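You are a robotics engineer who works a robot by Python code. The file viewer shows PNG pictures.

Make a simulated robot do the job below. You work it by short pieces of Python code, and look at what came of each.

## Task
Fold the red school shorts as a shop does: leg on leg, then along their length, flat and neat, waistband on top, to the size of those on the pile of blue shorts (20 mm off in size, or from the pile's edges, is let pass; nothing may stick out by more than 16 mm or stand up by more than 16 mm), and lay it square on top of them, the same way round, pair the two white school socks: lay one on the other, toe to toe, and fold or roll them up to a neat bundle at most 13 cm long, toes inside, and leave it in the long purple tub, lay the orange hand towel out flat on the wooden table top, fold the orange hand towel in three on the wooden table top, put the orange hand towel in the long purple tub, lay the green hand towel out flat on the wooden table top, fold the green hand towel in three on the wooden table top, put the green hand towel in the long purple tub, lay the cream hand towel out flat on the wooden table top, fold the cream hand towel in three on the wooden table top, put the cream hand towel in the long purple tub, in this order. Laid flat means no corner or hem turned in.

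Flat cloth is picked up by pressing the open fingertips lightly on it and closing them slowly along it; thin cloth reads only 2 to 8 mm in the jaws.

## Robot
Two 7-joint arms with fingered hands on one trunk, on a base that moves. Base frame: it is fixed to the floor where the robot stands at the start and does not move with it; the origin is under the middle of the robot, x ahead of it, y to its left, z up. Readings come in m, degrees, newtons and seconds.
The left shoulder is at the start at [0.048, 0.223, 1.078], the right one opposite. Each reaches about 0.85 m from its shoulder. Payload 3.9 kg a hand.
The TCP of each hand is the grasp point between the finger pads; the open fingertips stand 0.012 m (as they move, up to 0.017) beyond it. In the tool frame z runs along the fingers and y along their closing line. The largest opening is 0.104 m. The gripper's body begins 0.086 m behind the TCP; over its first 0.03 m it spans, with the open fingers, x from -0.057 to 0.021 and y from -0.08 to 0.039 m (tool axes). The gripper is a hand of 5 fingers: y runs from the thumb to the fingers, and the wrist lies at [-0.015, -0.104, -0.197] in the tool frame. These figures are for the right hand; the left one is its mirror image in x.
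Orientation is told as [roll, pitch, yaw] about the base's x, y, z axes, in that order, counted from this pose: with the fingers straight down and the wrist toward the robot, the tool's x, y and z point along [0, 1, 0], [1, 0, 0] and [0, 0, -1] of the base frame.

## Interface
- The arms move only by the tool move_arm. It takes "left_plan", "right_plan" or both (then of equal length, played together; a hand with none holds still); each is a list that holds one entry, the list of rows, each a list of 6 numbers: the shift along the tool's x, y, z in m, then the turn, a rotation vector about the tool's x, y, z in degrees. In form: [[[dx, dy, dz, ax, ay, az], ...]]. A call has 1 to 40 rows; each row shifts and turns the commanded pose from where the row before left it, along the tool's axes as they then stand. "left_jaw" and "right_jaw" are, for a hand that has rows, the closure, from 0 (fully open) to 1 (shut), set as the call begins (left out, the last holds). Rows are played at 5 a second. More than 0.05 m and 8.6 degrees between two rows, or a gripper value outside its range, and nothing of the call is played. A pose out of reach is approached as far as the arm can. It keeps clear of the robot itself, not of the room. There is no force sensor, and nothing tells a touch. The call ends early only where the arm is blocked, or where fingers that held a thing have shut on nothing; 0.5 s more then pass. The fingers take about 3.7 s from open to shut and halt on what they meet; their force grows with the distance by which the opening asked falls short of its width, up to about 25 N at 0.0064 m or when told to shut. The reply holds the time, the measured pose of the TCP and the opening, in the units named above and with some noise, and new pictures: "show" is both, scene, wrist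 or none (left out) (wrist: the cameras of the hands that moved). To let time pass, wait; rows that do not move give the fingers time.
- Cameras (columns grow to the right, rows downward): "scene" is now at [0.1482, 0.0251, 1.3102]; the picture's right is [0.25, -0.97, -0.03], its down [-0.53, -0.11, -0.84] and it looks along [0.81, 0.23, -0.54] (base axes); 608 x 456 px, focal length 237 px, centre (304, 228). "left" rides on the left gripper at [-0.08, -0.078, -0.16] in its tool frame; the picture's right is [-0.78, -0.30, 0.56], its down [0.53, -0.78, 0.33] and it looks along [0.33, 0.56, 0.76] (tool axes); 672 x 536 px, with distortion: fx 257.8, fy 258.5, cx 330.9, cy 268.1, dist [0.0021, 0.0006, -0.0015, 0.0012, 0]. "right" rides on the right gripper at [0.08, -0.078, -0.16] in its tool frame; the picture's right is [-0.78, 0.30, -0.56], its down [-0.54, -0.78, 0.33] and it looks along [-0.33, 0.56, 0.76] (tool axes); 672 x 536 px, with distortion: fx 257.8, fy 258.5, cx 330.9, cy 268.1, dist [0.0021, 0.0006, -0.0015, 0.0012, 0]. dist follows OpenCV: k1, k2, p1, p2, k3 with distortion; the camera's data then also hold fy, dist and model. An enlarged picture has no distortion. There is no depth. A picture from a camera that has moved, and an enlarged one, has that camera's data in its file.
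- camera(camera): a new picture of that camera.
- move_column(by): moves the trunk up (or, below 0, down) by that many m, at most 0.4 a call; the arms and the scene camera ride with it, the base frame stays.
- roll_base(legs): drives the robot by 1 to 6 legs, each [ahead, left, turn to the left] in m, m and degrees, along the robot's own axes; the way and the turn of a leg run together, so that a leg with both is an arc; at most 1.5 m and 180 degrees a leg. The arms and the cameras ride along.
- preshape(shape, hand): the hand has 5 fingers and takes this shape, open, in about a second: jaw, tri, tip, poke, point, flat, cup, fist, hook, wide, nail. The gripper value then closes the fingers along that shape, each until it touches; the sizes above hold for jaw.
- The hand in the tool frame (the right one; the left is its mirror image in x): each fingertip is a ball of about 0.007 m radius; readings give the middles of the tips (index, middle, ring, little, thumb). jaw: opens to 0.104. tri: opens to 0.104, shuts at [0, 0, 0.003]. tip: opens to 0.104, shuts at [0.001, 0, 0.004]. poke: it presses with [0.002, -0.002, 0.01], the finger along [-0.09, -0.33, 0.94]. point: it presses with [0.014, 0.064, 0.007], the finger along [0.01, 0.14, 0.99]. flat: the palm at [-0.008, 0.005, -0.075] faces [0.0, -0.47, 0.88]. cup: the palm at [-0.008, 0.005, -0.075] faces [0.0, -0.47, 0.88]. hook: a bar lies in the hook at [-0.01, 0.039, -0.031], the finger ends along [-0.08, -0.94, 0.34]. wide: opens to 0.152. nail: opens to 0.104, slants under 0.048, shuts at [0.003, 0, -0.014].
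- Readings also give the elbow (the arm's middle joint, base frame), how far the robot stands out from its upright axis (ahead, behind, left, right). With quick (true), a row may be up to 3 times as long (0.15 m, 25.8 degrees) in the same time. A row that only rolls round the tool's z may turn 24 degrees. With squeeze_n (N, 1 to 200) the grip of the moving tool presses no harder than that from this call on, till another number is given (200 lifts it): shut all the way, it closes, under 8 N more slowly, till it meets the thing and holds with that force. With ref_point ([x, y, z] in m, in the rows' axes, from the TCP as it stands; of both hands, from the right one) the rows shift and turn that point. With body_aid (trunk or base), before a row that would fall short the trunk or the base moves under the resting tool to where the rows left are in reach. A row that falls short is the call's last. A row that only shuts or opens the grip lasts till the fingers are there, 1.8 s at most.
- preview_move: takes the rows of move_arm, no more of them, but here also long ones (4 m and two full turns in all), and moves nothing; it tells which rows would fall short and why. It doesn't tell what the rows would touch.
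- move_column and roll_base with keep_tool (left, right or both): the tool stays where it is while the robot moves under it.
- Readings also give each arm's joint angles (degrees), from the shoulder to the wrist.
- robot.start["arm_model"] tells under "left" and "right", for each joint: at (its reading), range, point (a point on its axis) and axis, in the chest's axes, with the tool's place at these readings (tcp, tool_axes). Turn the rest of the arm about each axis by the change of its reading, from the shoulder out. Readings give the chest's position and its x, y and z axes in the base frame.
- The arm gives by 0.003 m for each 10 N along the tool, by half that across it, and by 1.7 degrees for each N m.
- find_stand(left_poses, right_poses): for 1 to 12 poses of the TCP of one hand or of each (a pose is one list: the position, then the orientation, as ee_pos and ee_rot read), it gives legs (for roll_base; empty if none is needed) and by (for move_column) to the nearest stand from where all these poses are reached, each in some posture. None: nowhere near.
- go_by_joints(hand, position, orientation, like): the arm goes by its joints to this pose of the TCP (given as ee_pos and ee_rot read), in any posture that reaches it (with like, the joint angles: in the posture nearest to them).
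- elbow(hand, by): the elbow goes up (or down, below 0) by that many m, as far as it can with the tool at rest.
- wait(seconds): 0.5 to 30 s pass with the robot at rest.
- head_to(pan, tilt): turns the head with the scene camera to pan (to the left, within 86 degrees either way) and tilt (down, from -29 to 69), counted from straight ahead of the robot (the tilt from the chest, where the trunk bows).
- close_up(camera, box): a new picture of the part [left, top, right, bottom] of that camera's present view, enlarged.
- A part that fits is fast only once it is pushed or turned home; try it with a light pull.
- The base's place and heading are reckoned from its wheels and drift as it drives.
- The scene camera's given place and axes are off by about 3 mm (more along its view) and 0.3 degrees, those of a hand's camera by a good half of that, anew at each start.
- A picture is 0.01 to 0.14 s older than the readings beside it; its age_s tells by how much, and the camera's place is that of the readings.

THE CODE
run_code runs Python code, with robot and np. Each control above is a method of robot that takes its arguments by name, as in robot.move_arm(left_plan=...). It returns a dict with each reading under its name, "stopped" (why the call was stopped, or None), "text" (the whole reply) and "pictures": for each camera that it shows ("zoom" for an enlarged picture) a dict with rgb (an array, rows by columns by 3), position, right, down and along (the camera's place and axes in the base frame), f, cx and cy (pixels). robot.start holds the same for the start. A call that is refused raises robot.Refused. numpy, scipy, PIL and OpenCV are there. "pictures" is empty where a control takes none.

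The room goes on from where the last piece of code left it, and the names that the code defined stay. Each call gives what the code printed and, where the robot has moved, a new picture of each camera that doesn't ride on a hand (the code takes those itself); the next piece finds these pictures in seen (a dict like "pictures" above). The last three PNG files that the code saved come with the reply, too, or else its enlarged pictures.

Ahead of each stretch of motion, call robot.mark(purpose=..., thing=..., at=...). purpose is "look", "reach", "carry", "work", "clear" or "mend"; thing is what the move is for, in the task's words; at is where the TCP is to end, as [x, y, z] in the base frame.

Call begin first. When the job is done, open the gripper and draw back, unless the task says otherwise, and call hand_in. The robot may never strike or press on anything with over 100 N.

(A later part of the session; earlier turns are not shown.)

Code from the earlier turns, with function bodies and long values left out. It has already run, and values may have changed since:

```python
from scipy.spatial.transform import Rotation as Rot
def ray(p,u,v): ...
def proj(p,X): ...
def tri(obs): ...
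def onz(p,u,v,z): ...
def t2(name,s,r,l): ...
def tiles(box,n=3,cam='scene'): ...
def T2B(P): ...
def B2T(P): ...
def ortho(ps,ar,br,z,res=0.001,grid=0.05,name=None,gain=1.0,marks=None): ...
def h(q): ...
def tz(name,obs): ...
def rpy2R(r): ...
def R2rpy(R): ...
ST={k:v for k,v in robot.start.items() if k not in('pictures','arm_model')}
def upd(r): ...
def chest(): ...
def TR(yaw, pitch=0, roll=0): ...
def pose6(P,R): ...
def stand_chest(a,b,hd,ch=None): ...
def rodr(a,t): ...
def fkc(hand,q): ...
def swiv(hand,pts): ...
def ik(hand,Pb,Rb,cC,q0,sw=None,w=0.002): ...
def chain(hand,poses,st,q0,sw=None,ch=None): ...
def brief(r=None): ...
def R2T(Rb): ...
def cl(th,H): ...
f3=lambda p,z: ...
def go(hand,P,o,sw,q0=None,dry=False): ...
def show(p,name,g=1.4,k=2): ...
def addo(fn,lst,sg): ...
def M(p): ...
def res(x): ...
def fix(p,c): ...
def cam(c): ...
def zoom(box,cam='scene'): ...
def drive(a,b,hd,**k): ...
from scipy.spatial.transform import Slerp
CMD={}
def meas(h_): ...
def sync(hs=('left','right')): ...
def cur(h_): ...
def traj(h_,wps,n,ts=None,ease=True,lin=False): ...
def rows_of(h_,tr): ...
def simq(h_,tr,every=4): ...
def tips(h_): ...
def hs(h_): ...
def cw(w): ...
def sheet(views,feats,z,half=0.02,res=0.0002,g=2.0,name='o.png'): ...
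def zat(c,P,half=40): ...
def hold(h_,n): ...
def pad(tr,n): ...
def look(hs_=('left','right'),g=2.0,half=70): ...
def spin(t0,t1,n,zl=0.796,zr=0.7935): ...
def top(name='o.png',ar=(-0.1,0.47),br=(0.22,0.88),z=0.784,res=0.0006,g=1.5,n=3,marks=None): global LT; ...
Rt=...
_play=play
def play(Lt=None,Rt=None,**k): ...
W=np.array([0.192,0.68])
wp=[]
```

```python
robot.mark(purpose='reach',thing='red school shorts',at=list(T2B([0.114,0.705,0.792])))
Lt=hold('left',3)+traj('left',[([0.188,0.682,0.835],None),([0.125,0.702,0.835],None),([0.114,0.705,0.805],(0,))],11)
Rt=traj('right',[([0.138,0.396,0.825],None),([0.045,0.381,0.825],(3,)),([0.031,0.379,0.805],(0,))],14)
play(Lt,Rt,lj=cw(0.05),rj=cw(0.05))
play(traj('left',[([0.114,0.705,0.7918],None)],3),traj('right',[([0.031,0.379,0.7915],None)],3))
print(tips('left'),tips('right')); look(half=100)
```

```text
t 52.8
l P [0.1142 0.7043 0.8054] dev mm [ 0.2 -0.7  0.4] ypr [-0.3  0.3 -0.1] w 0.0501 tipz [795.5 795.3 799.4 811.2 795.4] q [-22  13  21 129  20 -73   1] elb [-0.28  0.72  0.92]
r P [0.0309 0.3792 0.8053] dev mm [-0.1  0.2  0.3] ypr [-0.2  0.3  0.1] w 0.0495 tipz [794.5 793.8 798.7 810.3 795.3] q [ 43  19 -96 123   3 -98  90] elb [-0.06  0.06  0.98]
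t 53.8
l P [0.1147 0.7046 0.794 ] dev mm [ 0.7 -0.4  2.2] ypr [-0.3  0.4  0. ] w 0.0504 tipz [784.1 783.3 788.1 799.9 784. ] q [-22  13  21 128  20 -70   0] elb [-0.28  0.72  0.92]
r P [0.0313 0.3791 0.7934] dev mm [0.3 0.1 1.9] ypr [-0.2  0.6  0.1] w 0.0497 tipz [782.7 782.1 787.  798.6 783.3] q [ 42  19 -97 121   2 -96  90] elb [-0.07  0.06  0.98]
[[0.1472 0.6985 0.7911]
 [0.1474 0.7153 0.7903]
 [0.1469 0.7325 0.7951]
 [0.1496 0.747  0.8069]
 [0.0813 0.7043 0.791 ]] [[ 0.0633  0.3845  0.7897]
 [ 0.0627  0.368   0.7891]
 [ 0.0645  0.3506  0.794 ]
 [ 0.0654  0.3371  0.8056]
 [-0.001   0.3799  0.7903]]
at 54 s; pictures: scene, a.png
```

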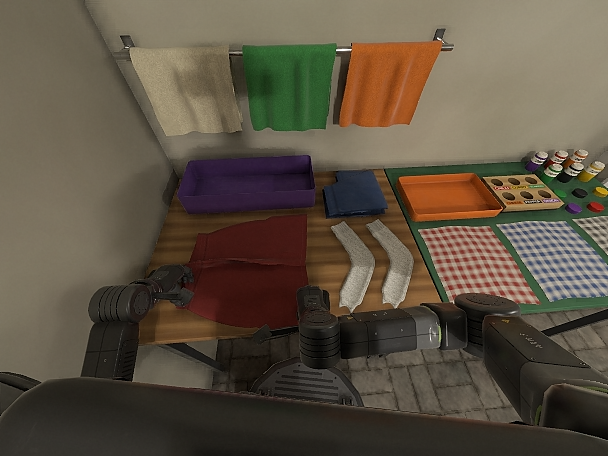

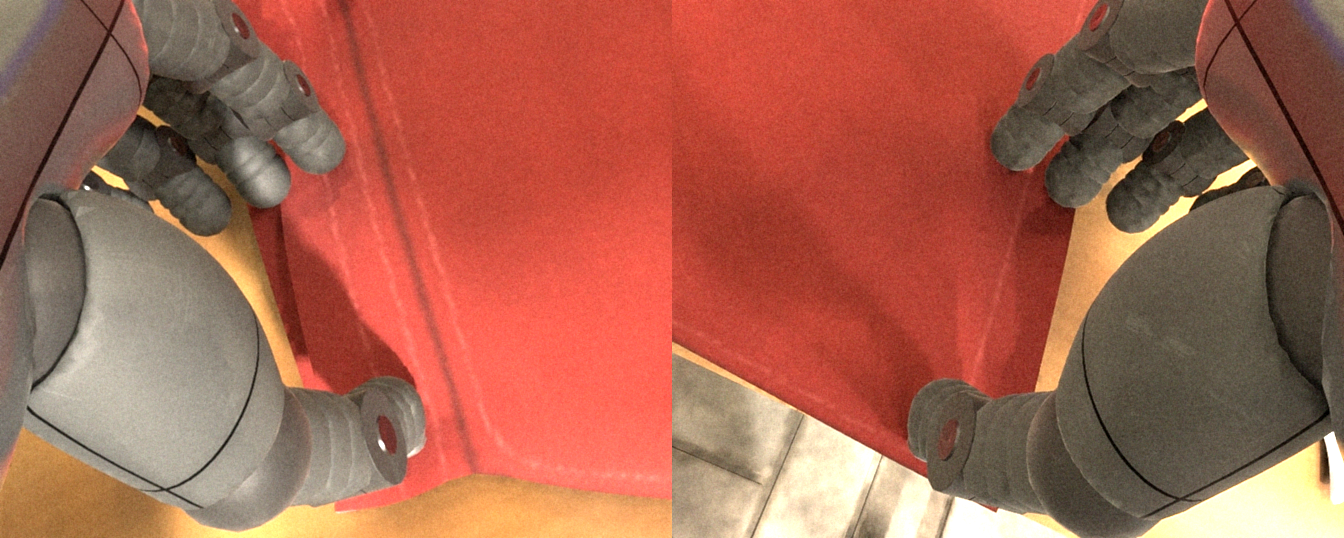

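```python
top('b.png')
robot.mark(purpose='work',thing='red school shorts',at=list(T2B([0.114,0.705,0.792])))
play(pad(traj('left',[([0.114,0.705,0.7923],None)],1),11),pad(traj('right',[([0.031,0.379,0.7918],None)],1),11),lj=1,rj=1)
look(half=100); top();
```

```text
t 58.4
l P [0.1145 0.7034 0.7945] dev mm [ 0.5 -1.6  2.2] ypr [ 0.1  0.1 -0.2] w 0.0 tipz [783.7 784.5 787.4 799.8 783.6] q [-22  13  20 128  20 -71   1] elb [-0.28  0.72  0.92]
r P [0.031  0.3798 0.7941] dev mm [-0.   0.8  2.3] ypr [-0.1  0.4  0.3] w 0.0 tipz [782.8 782.4 786.5 798.9 783. ] q [ 42  19 -97 121   2 -96  90] elb [-0.07  0.06  0.98]
at 58 s; pictures: scene, b.png, a.png, o.png
```

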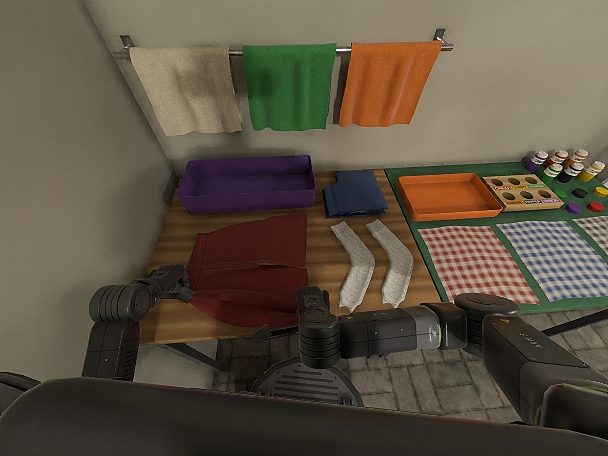

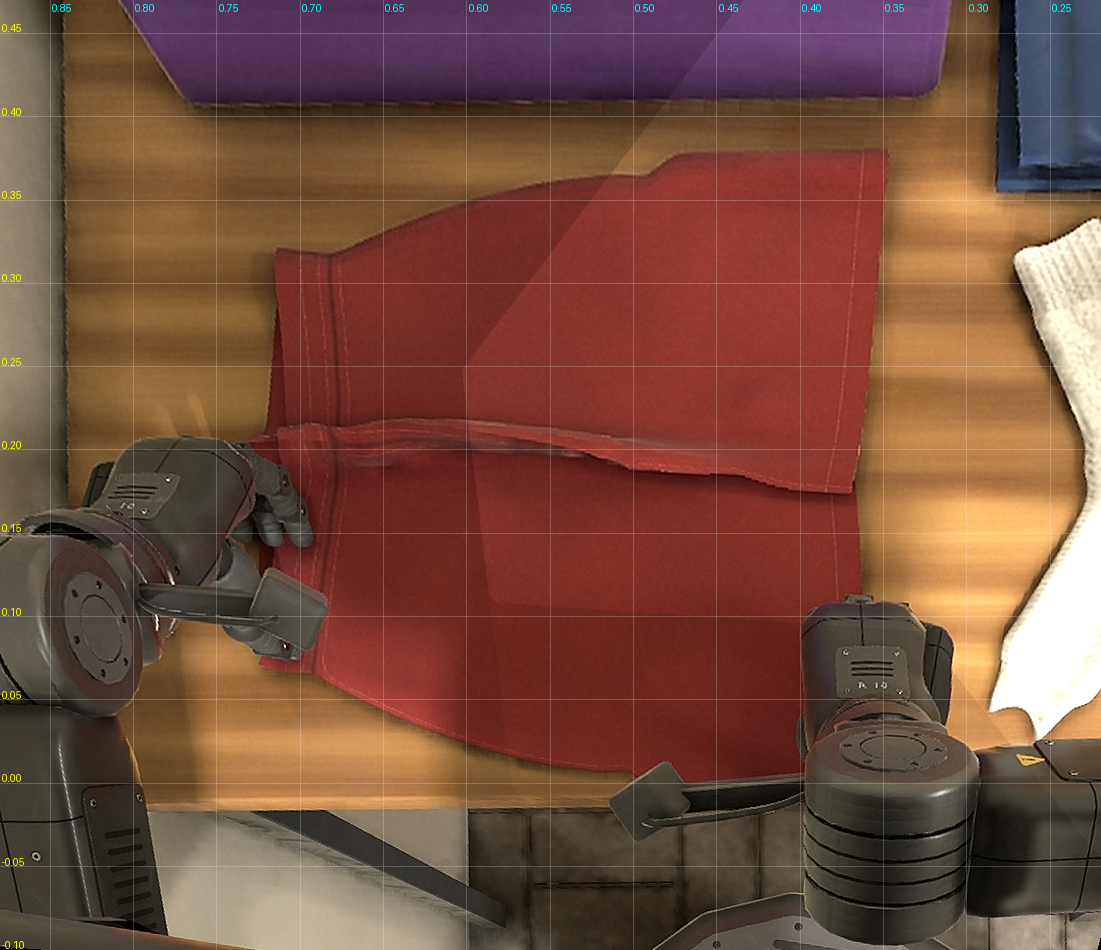

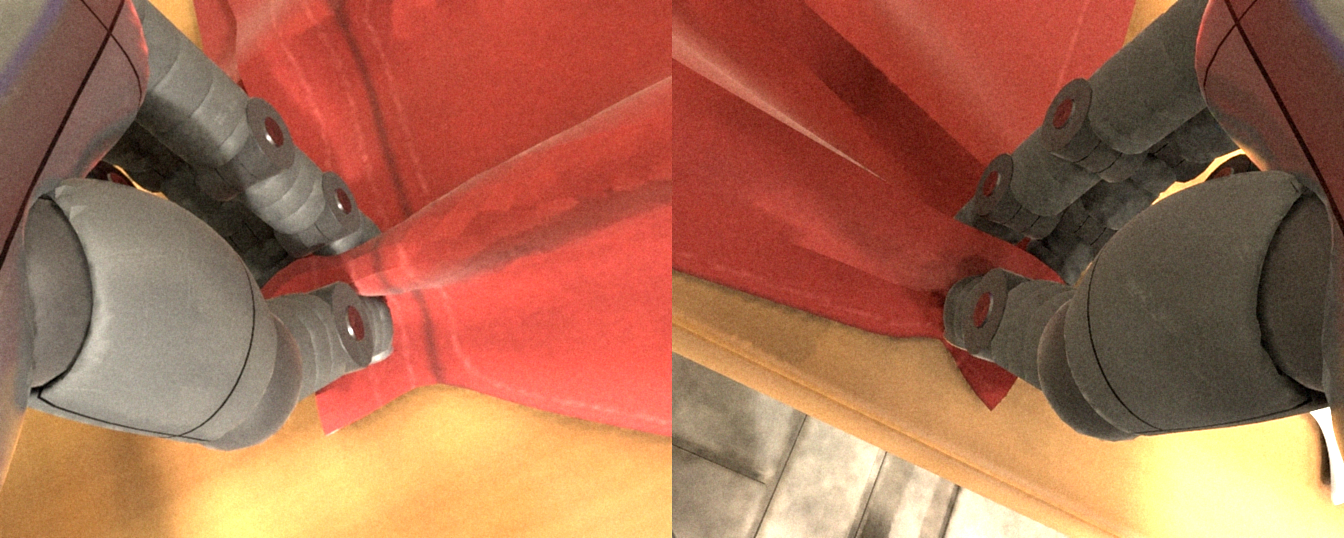

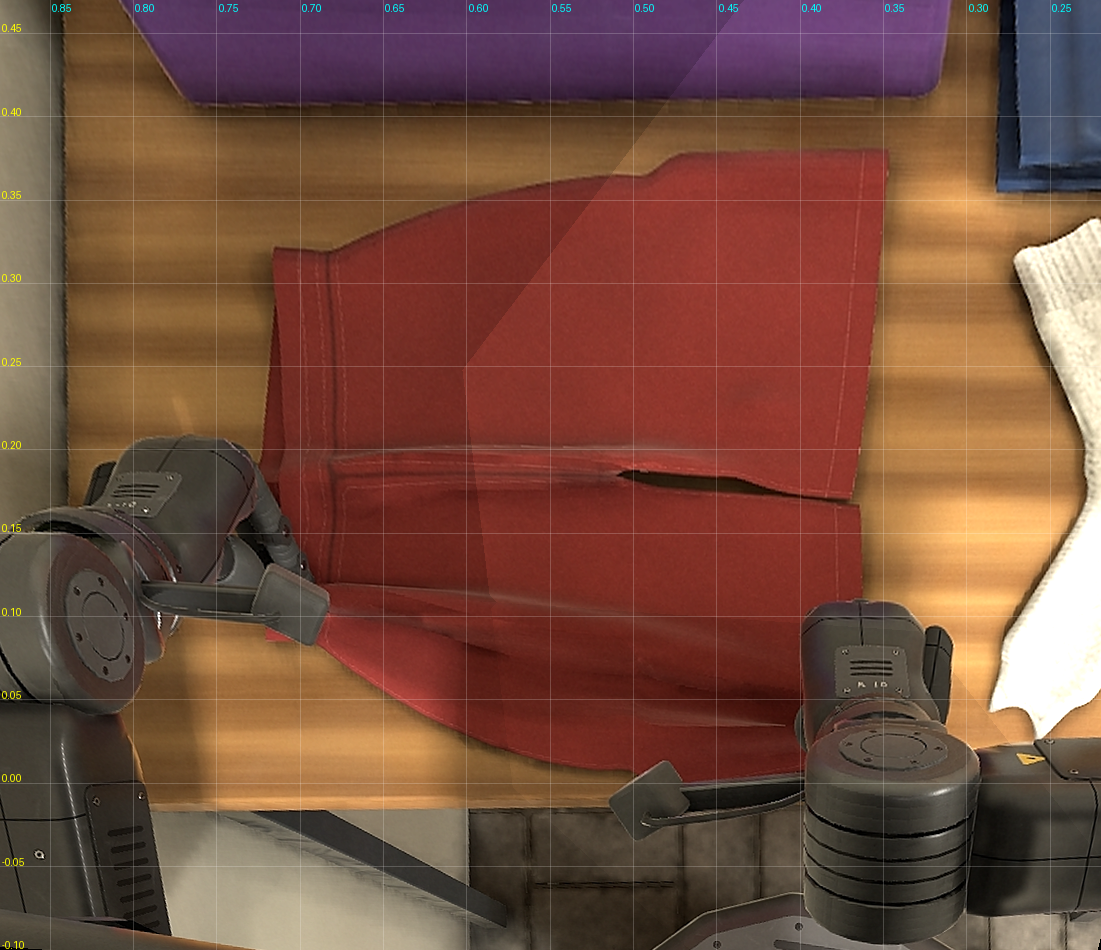

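```python
robot.mark(purpose='work',thing='red school shorts',at=list(T2B([0.24,0.70,0.803])))
Lt=traj('left',[([0.117,0.705,0.83],None),([0.14,0.704,0.852],None),([0.166,0.703,0.858],None)],14,ts=[0.4,0.72,1])
Rt=traj('right',[([0.036,0.384,0.88],None),([0.08,0.384,0.937],None),([0.143,0.382,0.953],None)],14,ts=[0.4,0.72,1])
play(Lt,Rt); top(); show(cam('left'),'a.png',1.8,1.5); show(cam('right'),'b.png',1.8,1.5)
```

```text
t 62.2
l P [0.1667 0.7025 0.8579] dev mm [ 0.7 -0.5 -0.1] ypr [ 0.2 -0.1 -0.1] w 0.0 tipz [847.1 847.9 850.9 863.2 847. ] q [ -9  19  19 128  21 -86   6] elb [-0.2   0.74  0.91]
r P [0.1431 0.382  0.9527] dev mm [ 0.1 -0.  -0.3] ypr [-0.1  0.1 -0.1] w 0.0 tipz [940.9 941.  945.2 957.8 942.3] q [  58   13  -73  119   26 -105   74] elb [0.01 0.08 1.05]
at 62 s; pictures: scene, o.png, a.png, b.png
```

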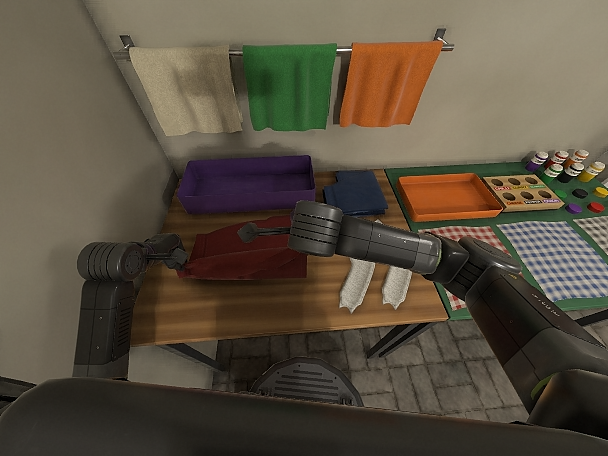

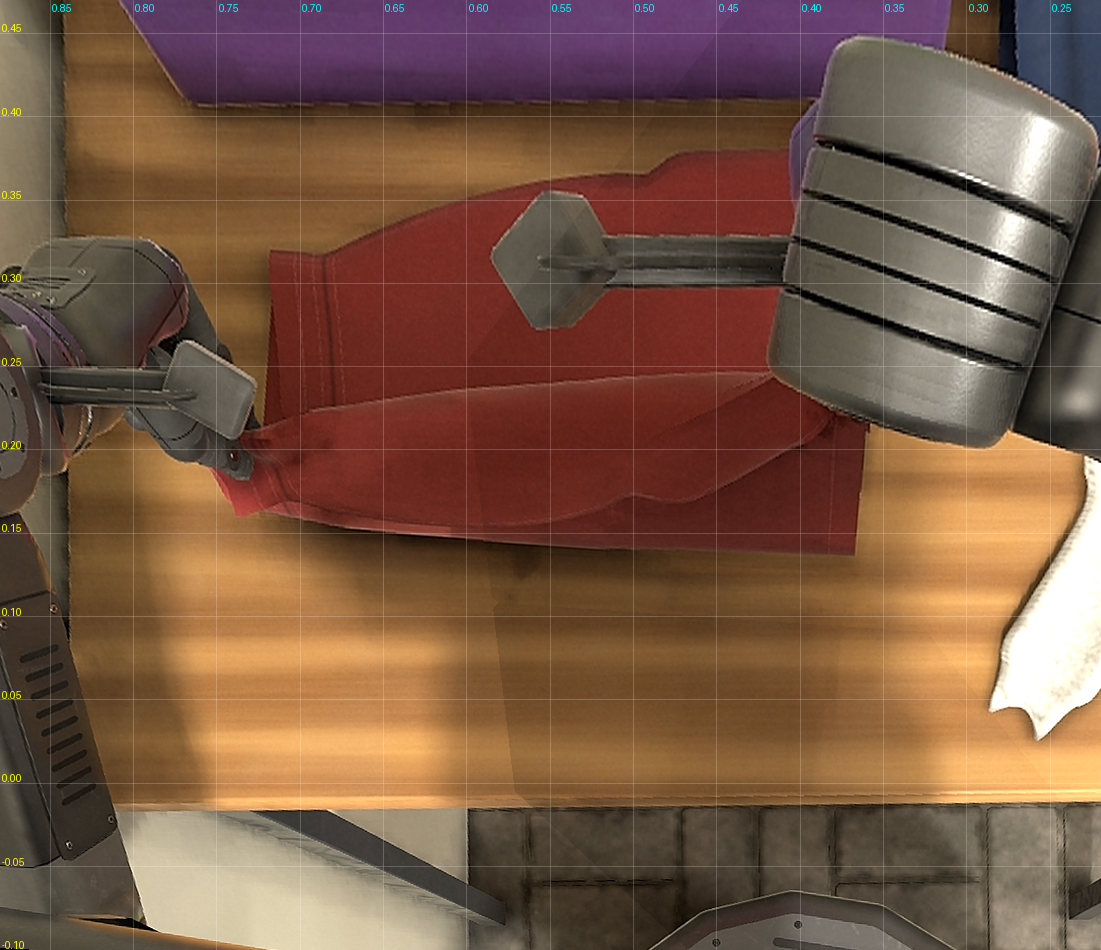

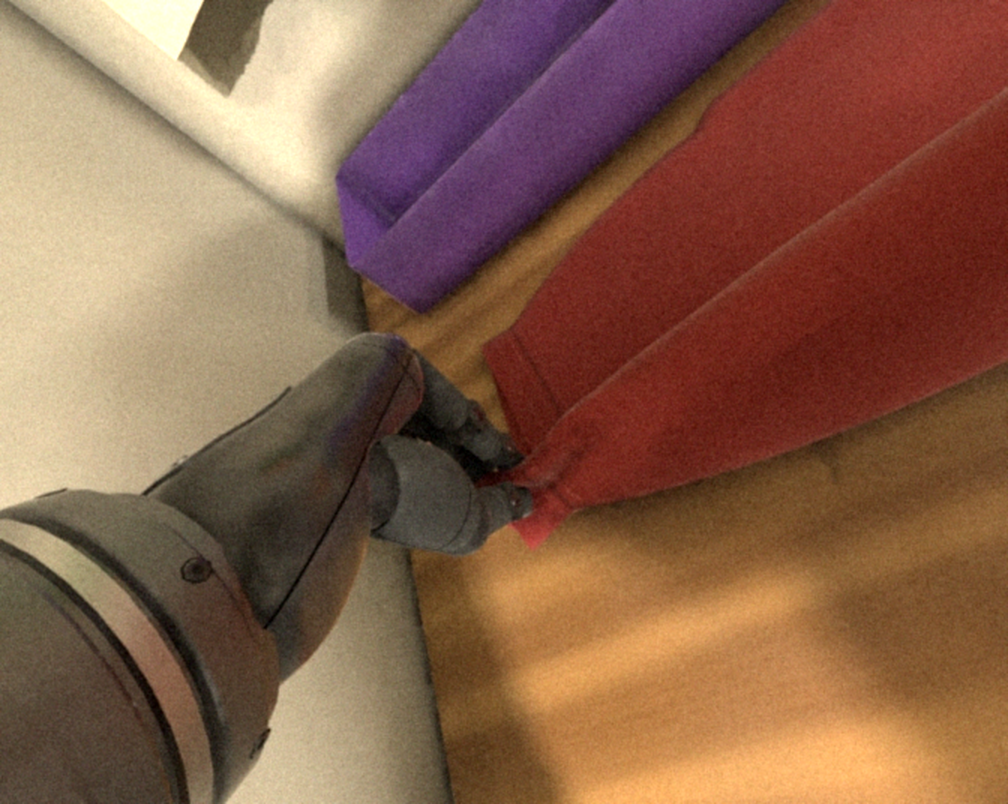

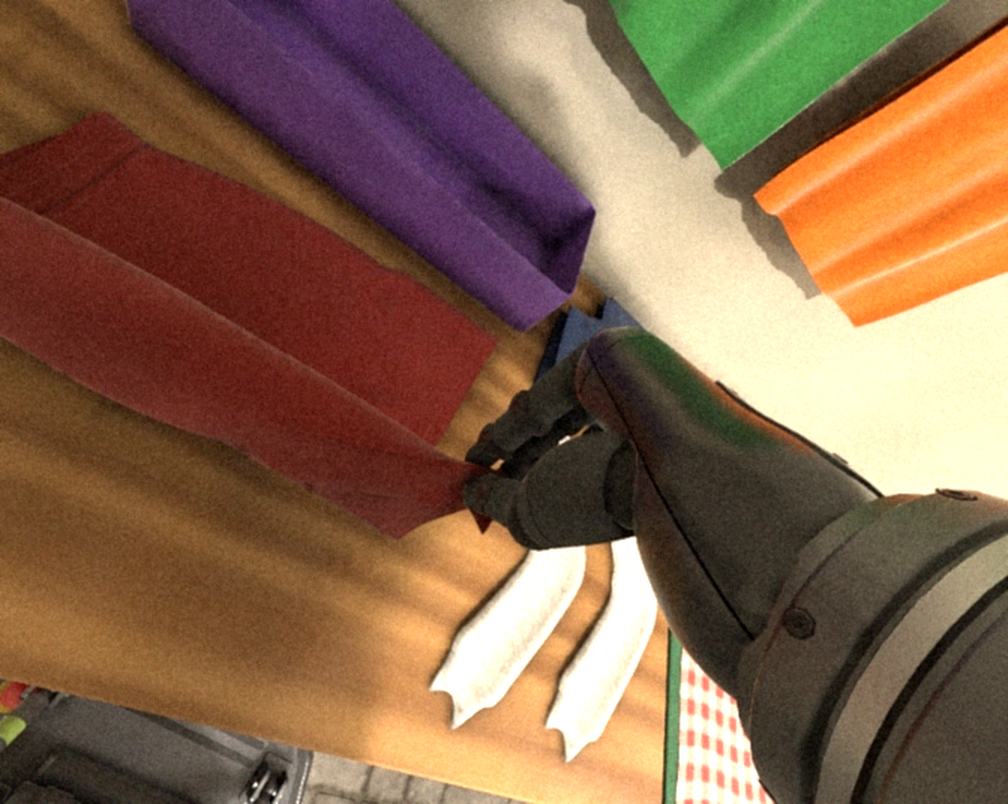

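```python
Lt=traj('left',[([0.205,0.701,0.838],None),([0.238,0.700,0.806],None)],14,ts=[0.5,1])
Rt=traj('right',[([0.232,0.374,0.888],None),([0.308,0.370,0.806],None)],14,ts=[0.5,1])
play(Lt,Rt); top(); look(half=130)
```

```text
t 65.4
l P [0.2384 0.6998 0.8058] dev mm [ 0.4 -0.2 -0.2] ypr [ 0.2 -0.2 -0.2] w 0.0 tipz [795.  795.8 798.7 811.  794.9] q [  1  18  13 110  17 -76   4] elb [-0.15  0.72  0.9 ]
r P [0.3079 0.3704 0.806 ] dev mm [-0.1  0.4  0. ] ypr [ 0.  -0.  -0.1] w 0.0 tipz [794.2 794.3 798.5 811.1 795.6] q [ 56   6 -76  71  22 -66  60] elb [0.01 0.12 1.03]
at 65 s; pictures: scene, o.png, a.png
```

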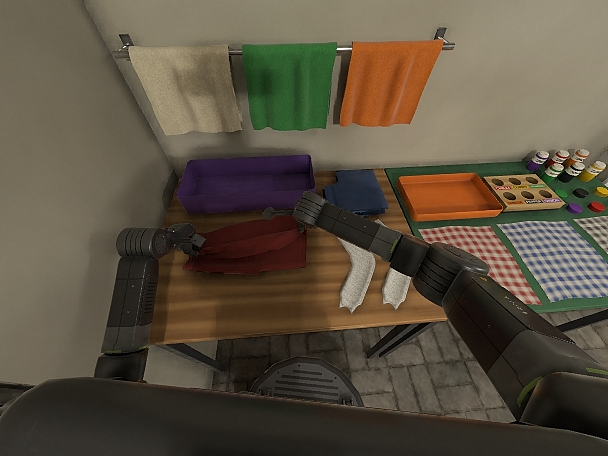

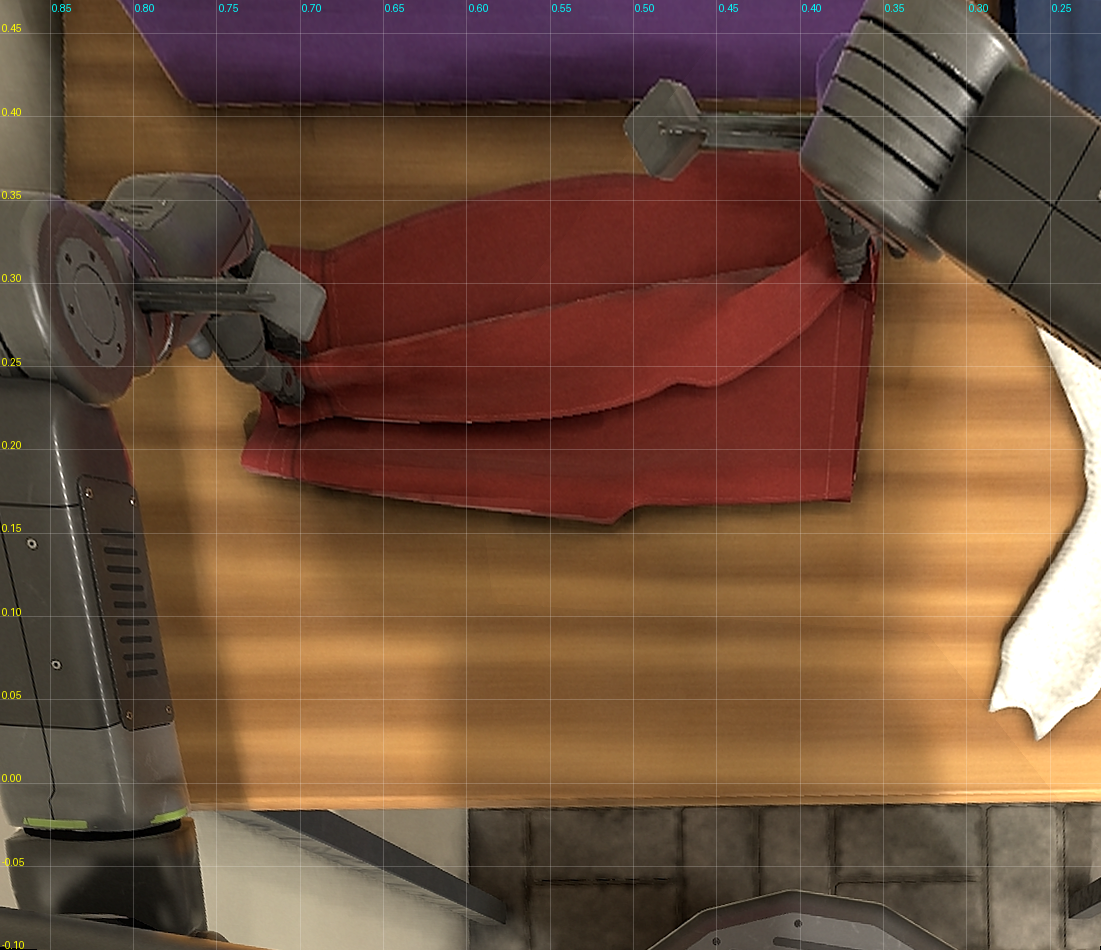

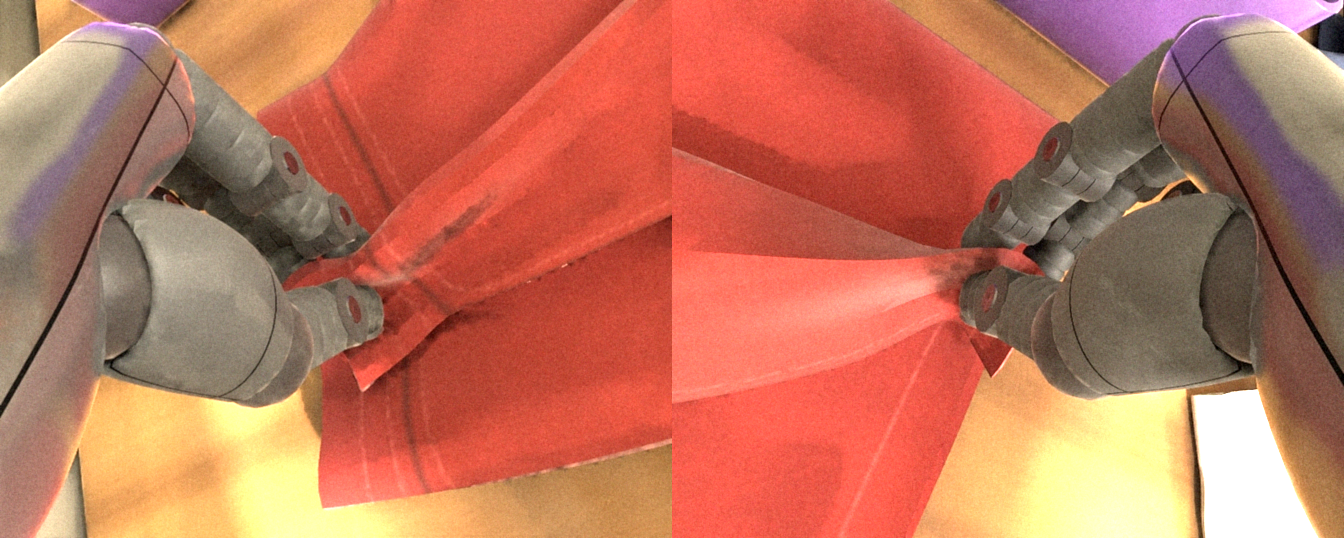

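```python
Lt=traj('left',[([0.256,0.7015,0.808],(0,10))],8,ease=False)
Rt=traj('right',[([0.326,0.371,0.808],(0,10))],8,ease=False)
play(Lt,Rt,lj=cw(0.035),rj=cw(0.035)); top(); look(half=130)
```

```text
t 67.6
l P [0.2569 0.7018 0.808 ] dev mm [0.9 0.3 0. ] ypr [0.2 9.8 0.1] w 0.0347 tipz [800.8 801.2 805.3 817.  793.8] q [ -2  17  14 110  16 -63   2] elb [-0.17  0.72  0.9 ]
r P [0.3267 0.3707 0.8078] dev mm [ 0.7 -0.3 -0.2] ypr [ 0. 10.  0.] w 0.0354 tipz [800.9 801.5 804.8 816.8 793.2] q [ 54   7 -78  72  11 -61  68] elb [0.   0.12 1.02]
at 68 s; pictures: scene, o.png, a.png
```

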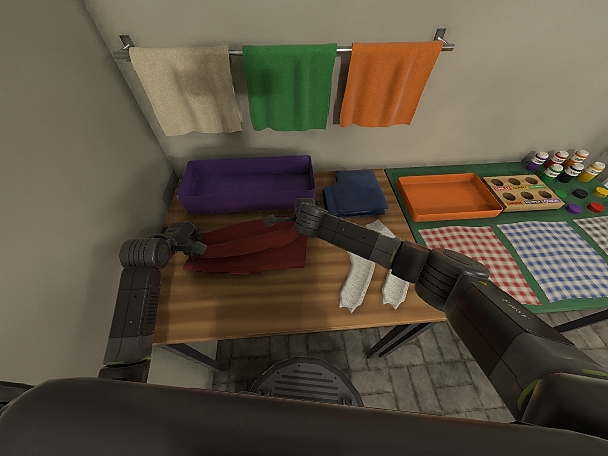

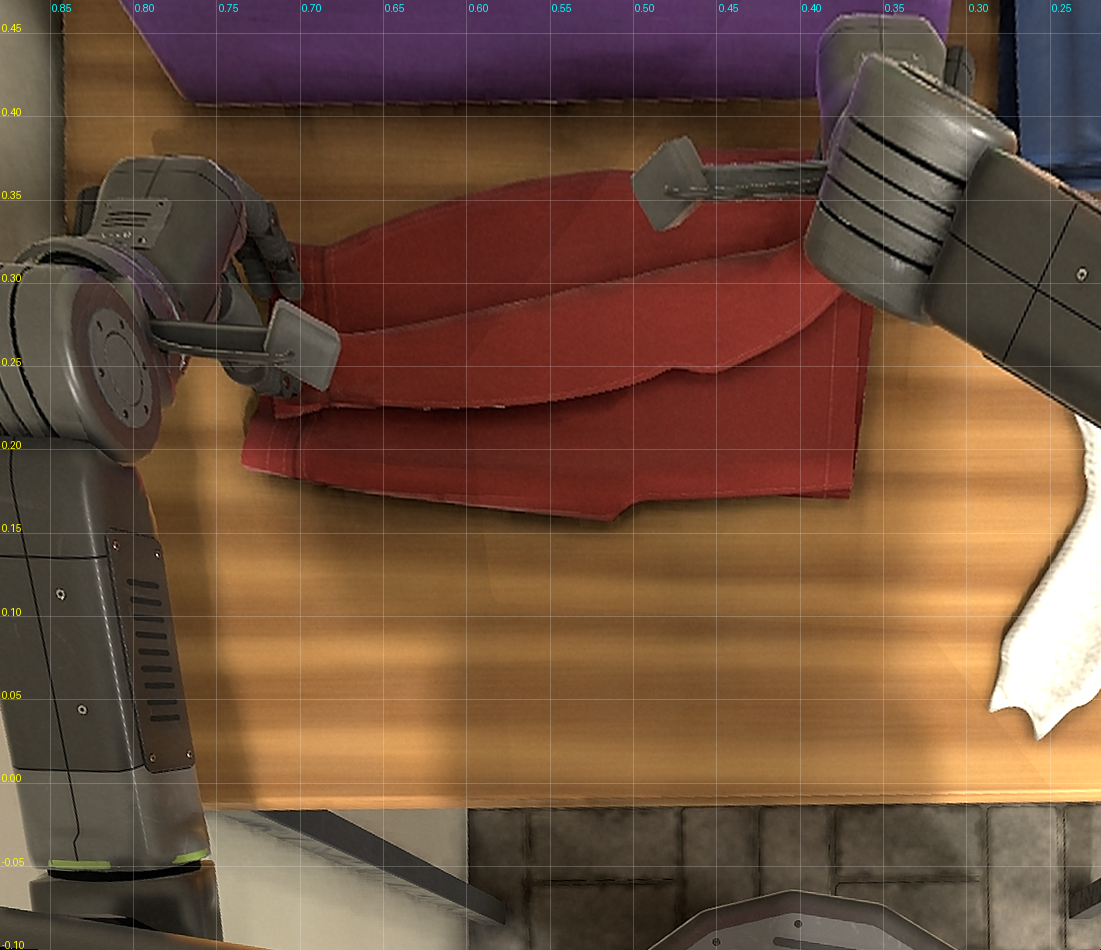

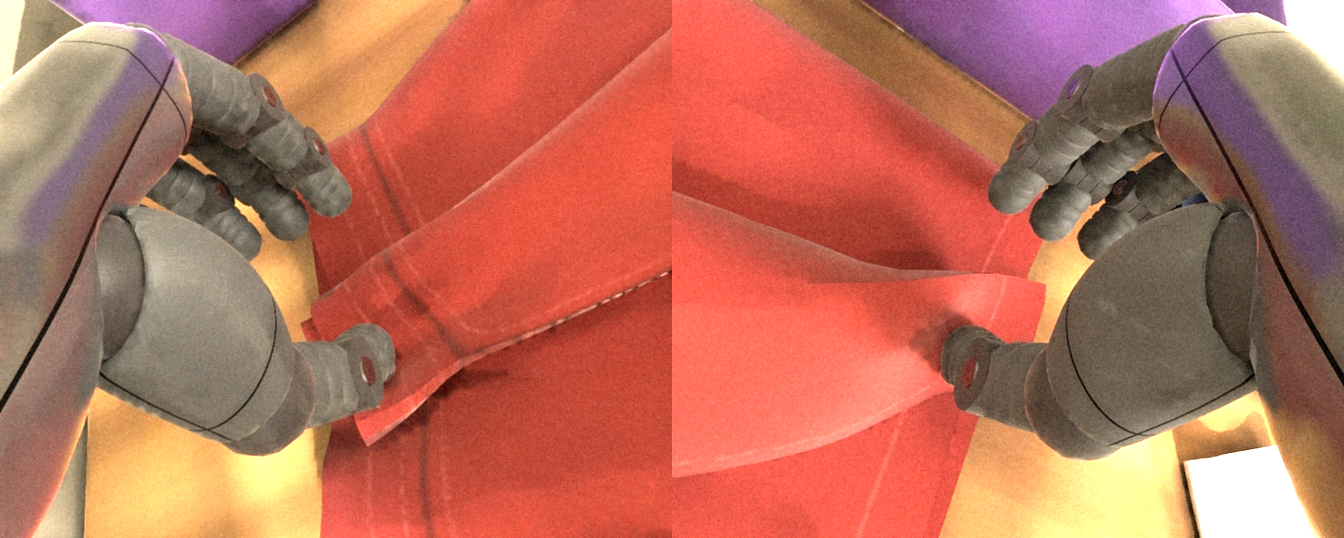

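```python
def viatip(h_,i,P,o):
    """TCP (table frame) that puts fingertip i's middle at P"""
    o=list(o)+[0]*(3-len(o)); off=TR(*o)@np.array(ST[h_+'_fingertips'][i]); return B2T(T2B(P)-off),tuple(o)
print(tips('left')[4],tips('right')[4])
Lt=traj('left',[viatip('left',4,[0.265,0.703,0.7995],(0,22)),viatip('left',4,[0.298,0.703,0.7995],(0,35))],12)
Rt=traj('right',[viatip('right',4,[0.330,0.372,0.7995],(0,22)),viatip('right',4,[0.356,0.372,0.7995],(0,35))],12)
print(B2T(Rt[-1][0]))
play(Lt,Rt); top(); look(half=130)
```

```text
[0.233  0.702  0.8008] [0.3017 0.3708 0.8002]
[0.3754 0.3719 0.817 ]
t 70.3
l P [0.3174 0.7032 0.8167] dev mm [0.8 0.5 0.5] ypr [ 0.  35.1  0.2] w 0.035 tipz [820.  820.6 824.  834.8 793.2] q [ -4  14  13 100  18 -26  -3] elb [-0.18  0.7   0.9 ]
r P [0.376  0.3714 0.817 ] dev mm [ 0.6 -0.5  0. ] ypr [ 0.3 34.9 -0.2] w 0.0352 tipz [820.1 820.6 824.  834.9 792.6] q [ 49   5 -81  64 -27 -50  92] elb [-0.01  0.13  1.  ]
at 70 s; pictures: scene, o.png, a.png
```

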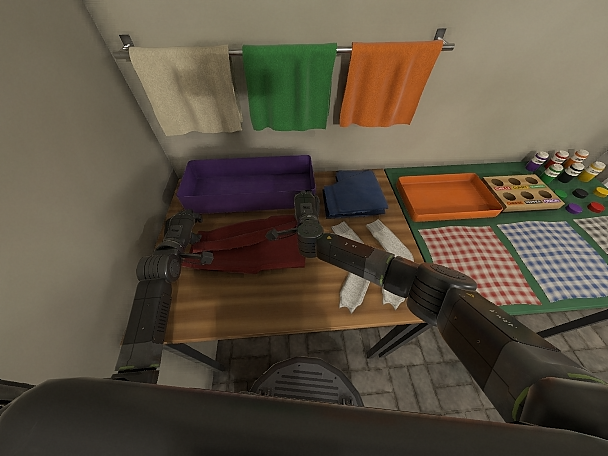

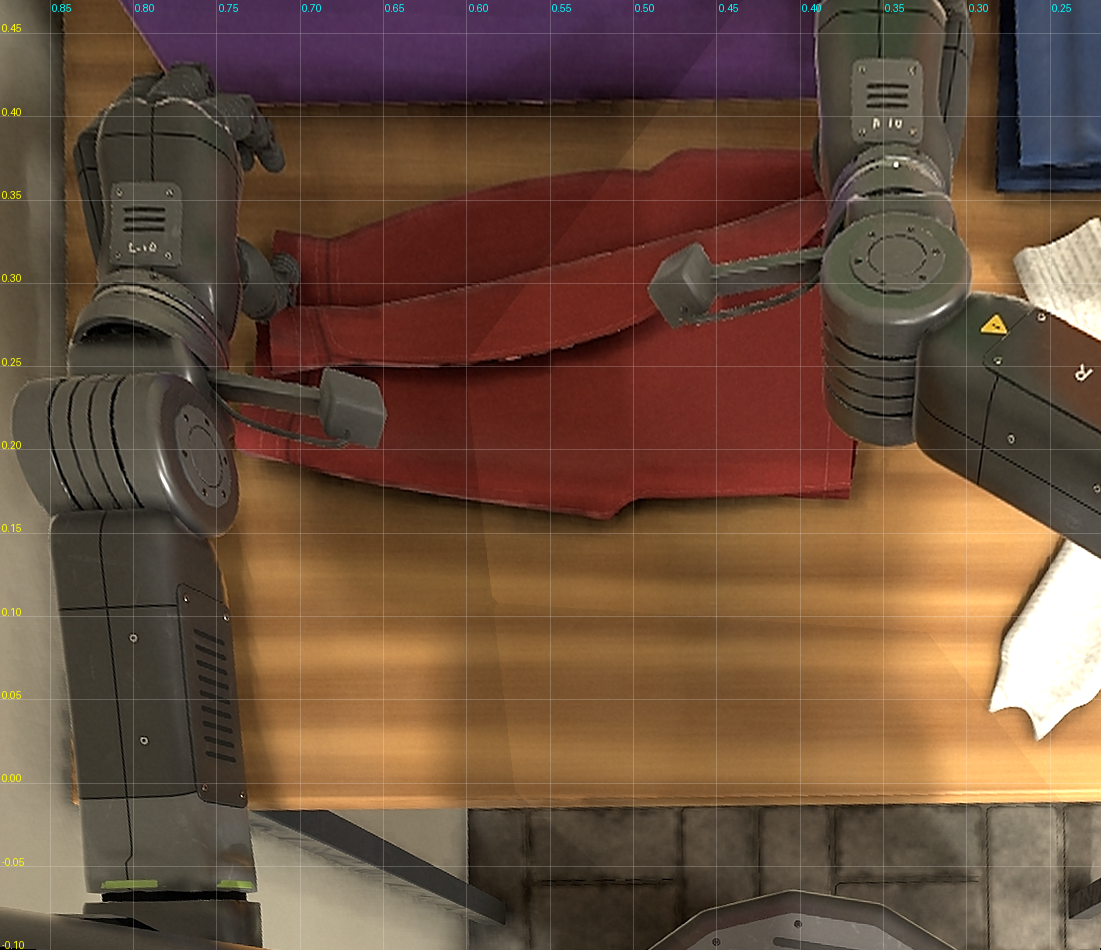

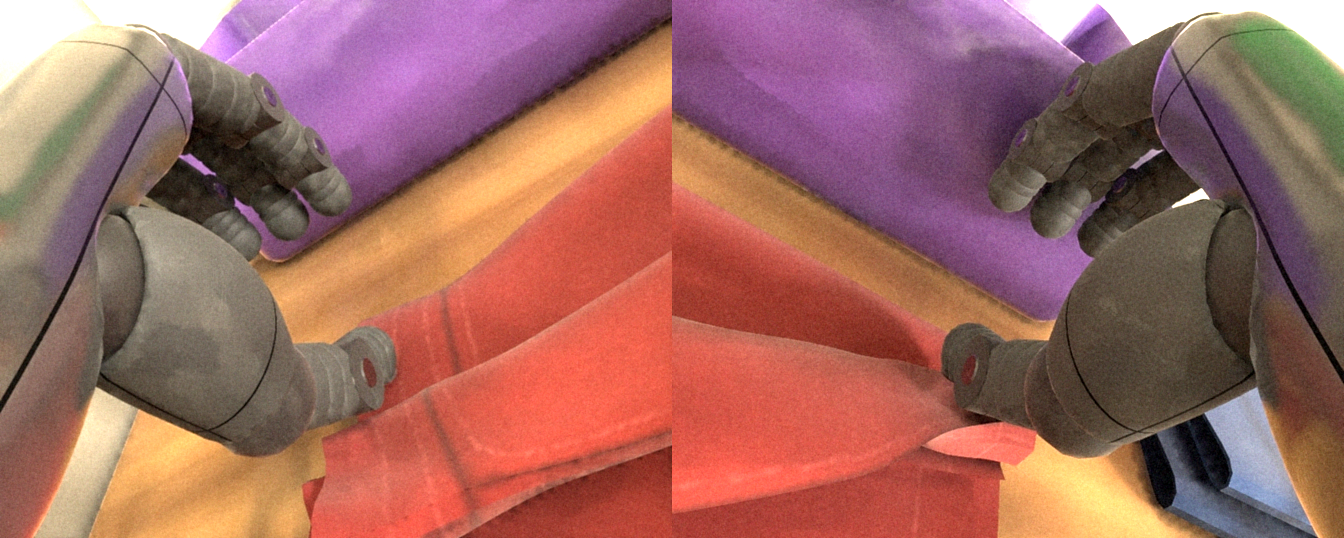

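```python
Lc,Rc=cam('left'),cam('right'); show(Lc,'a.png',1.8,2); show(Rc,'b.png',1.8,2)
Sz=zat('scene',[0.28,0.58,0.79],55); show(Sz,'o.png',1.8,2)
```

```text
at 70 s; pictures: a.png, b.png, o.png
```

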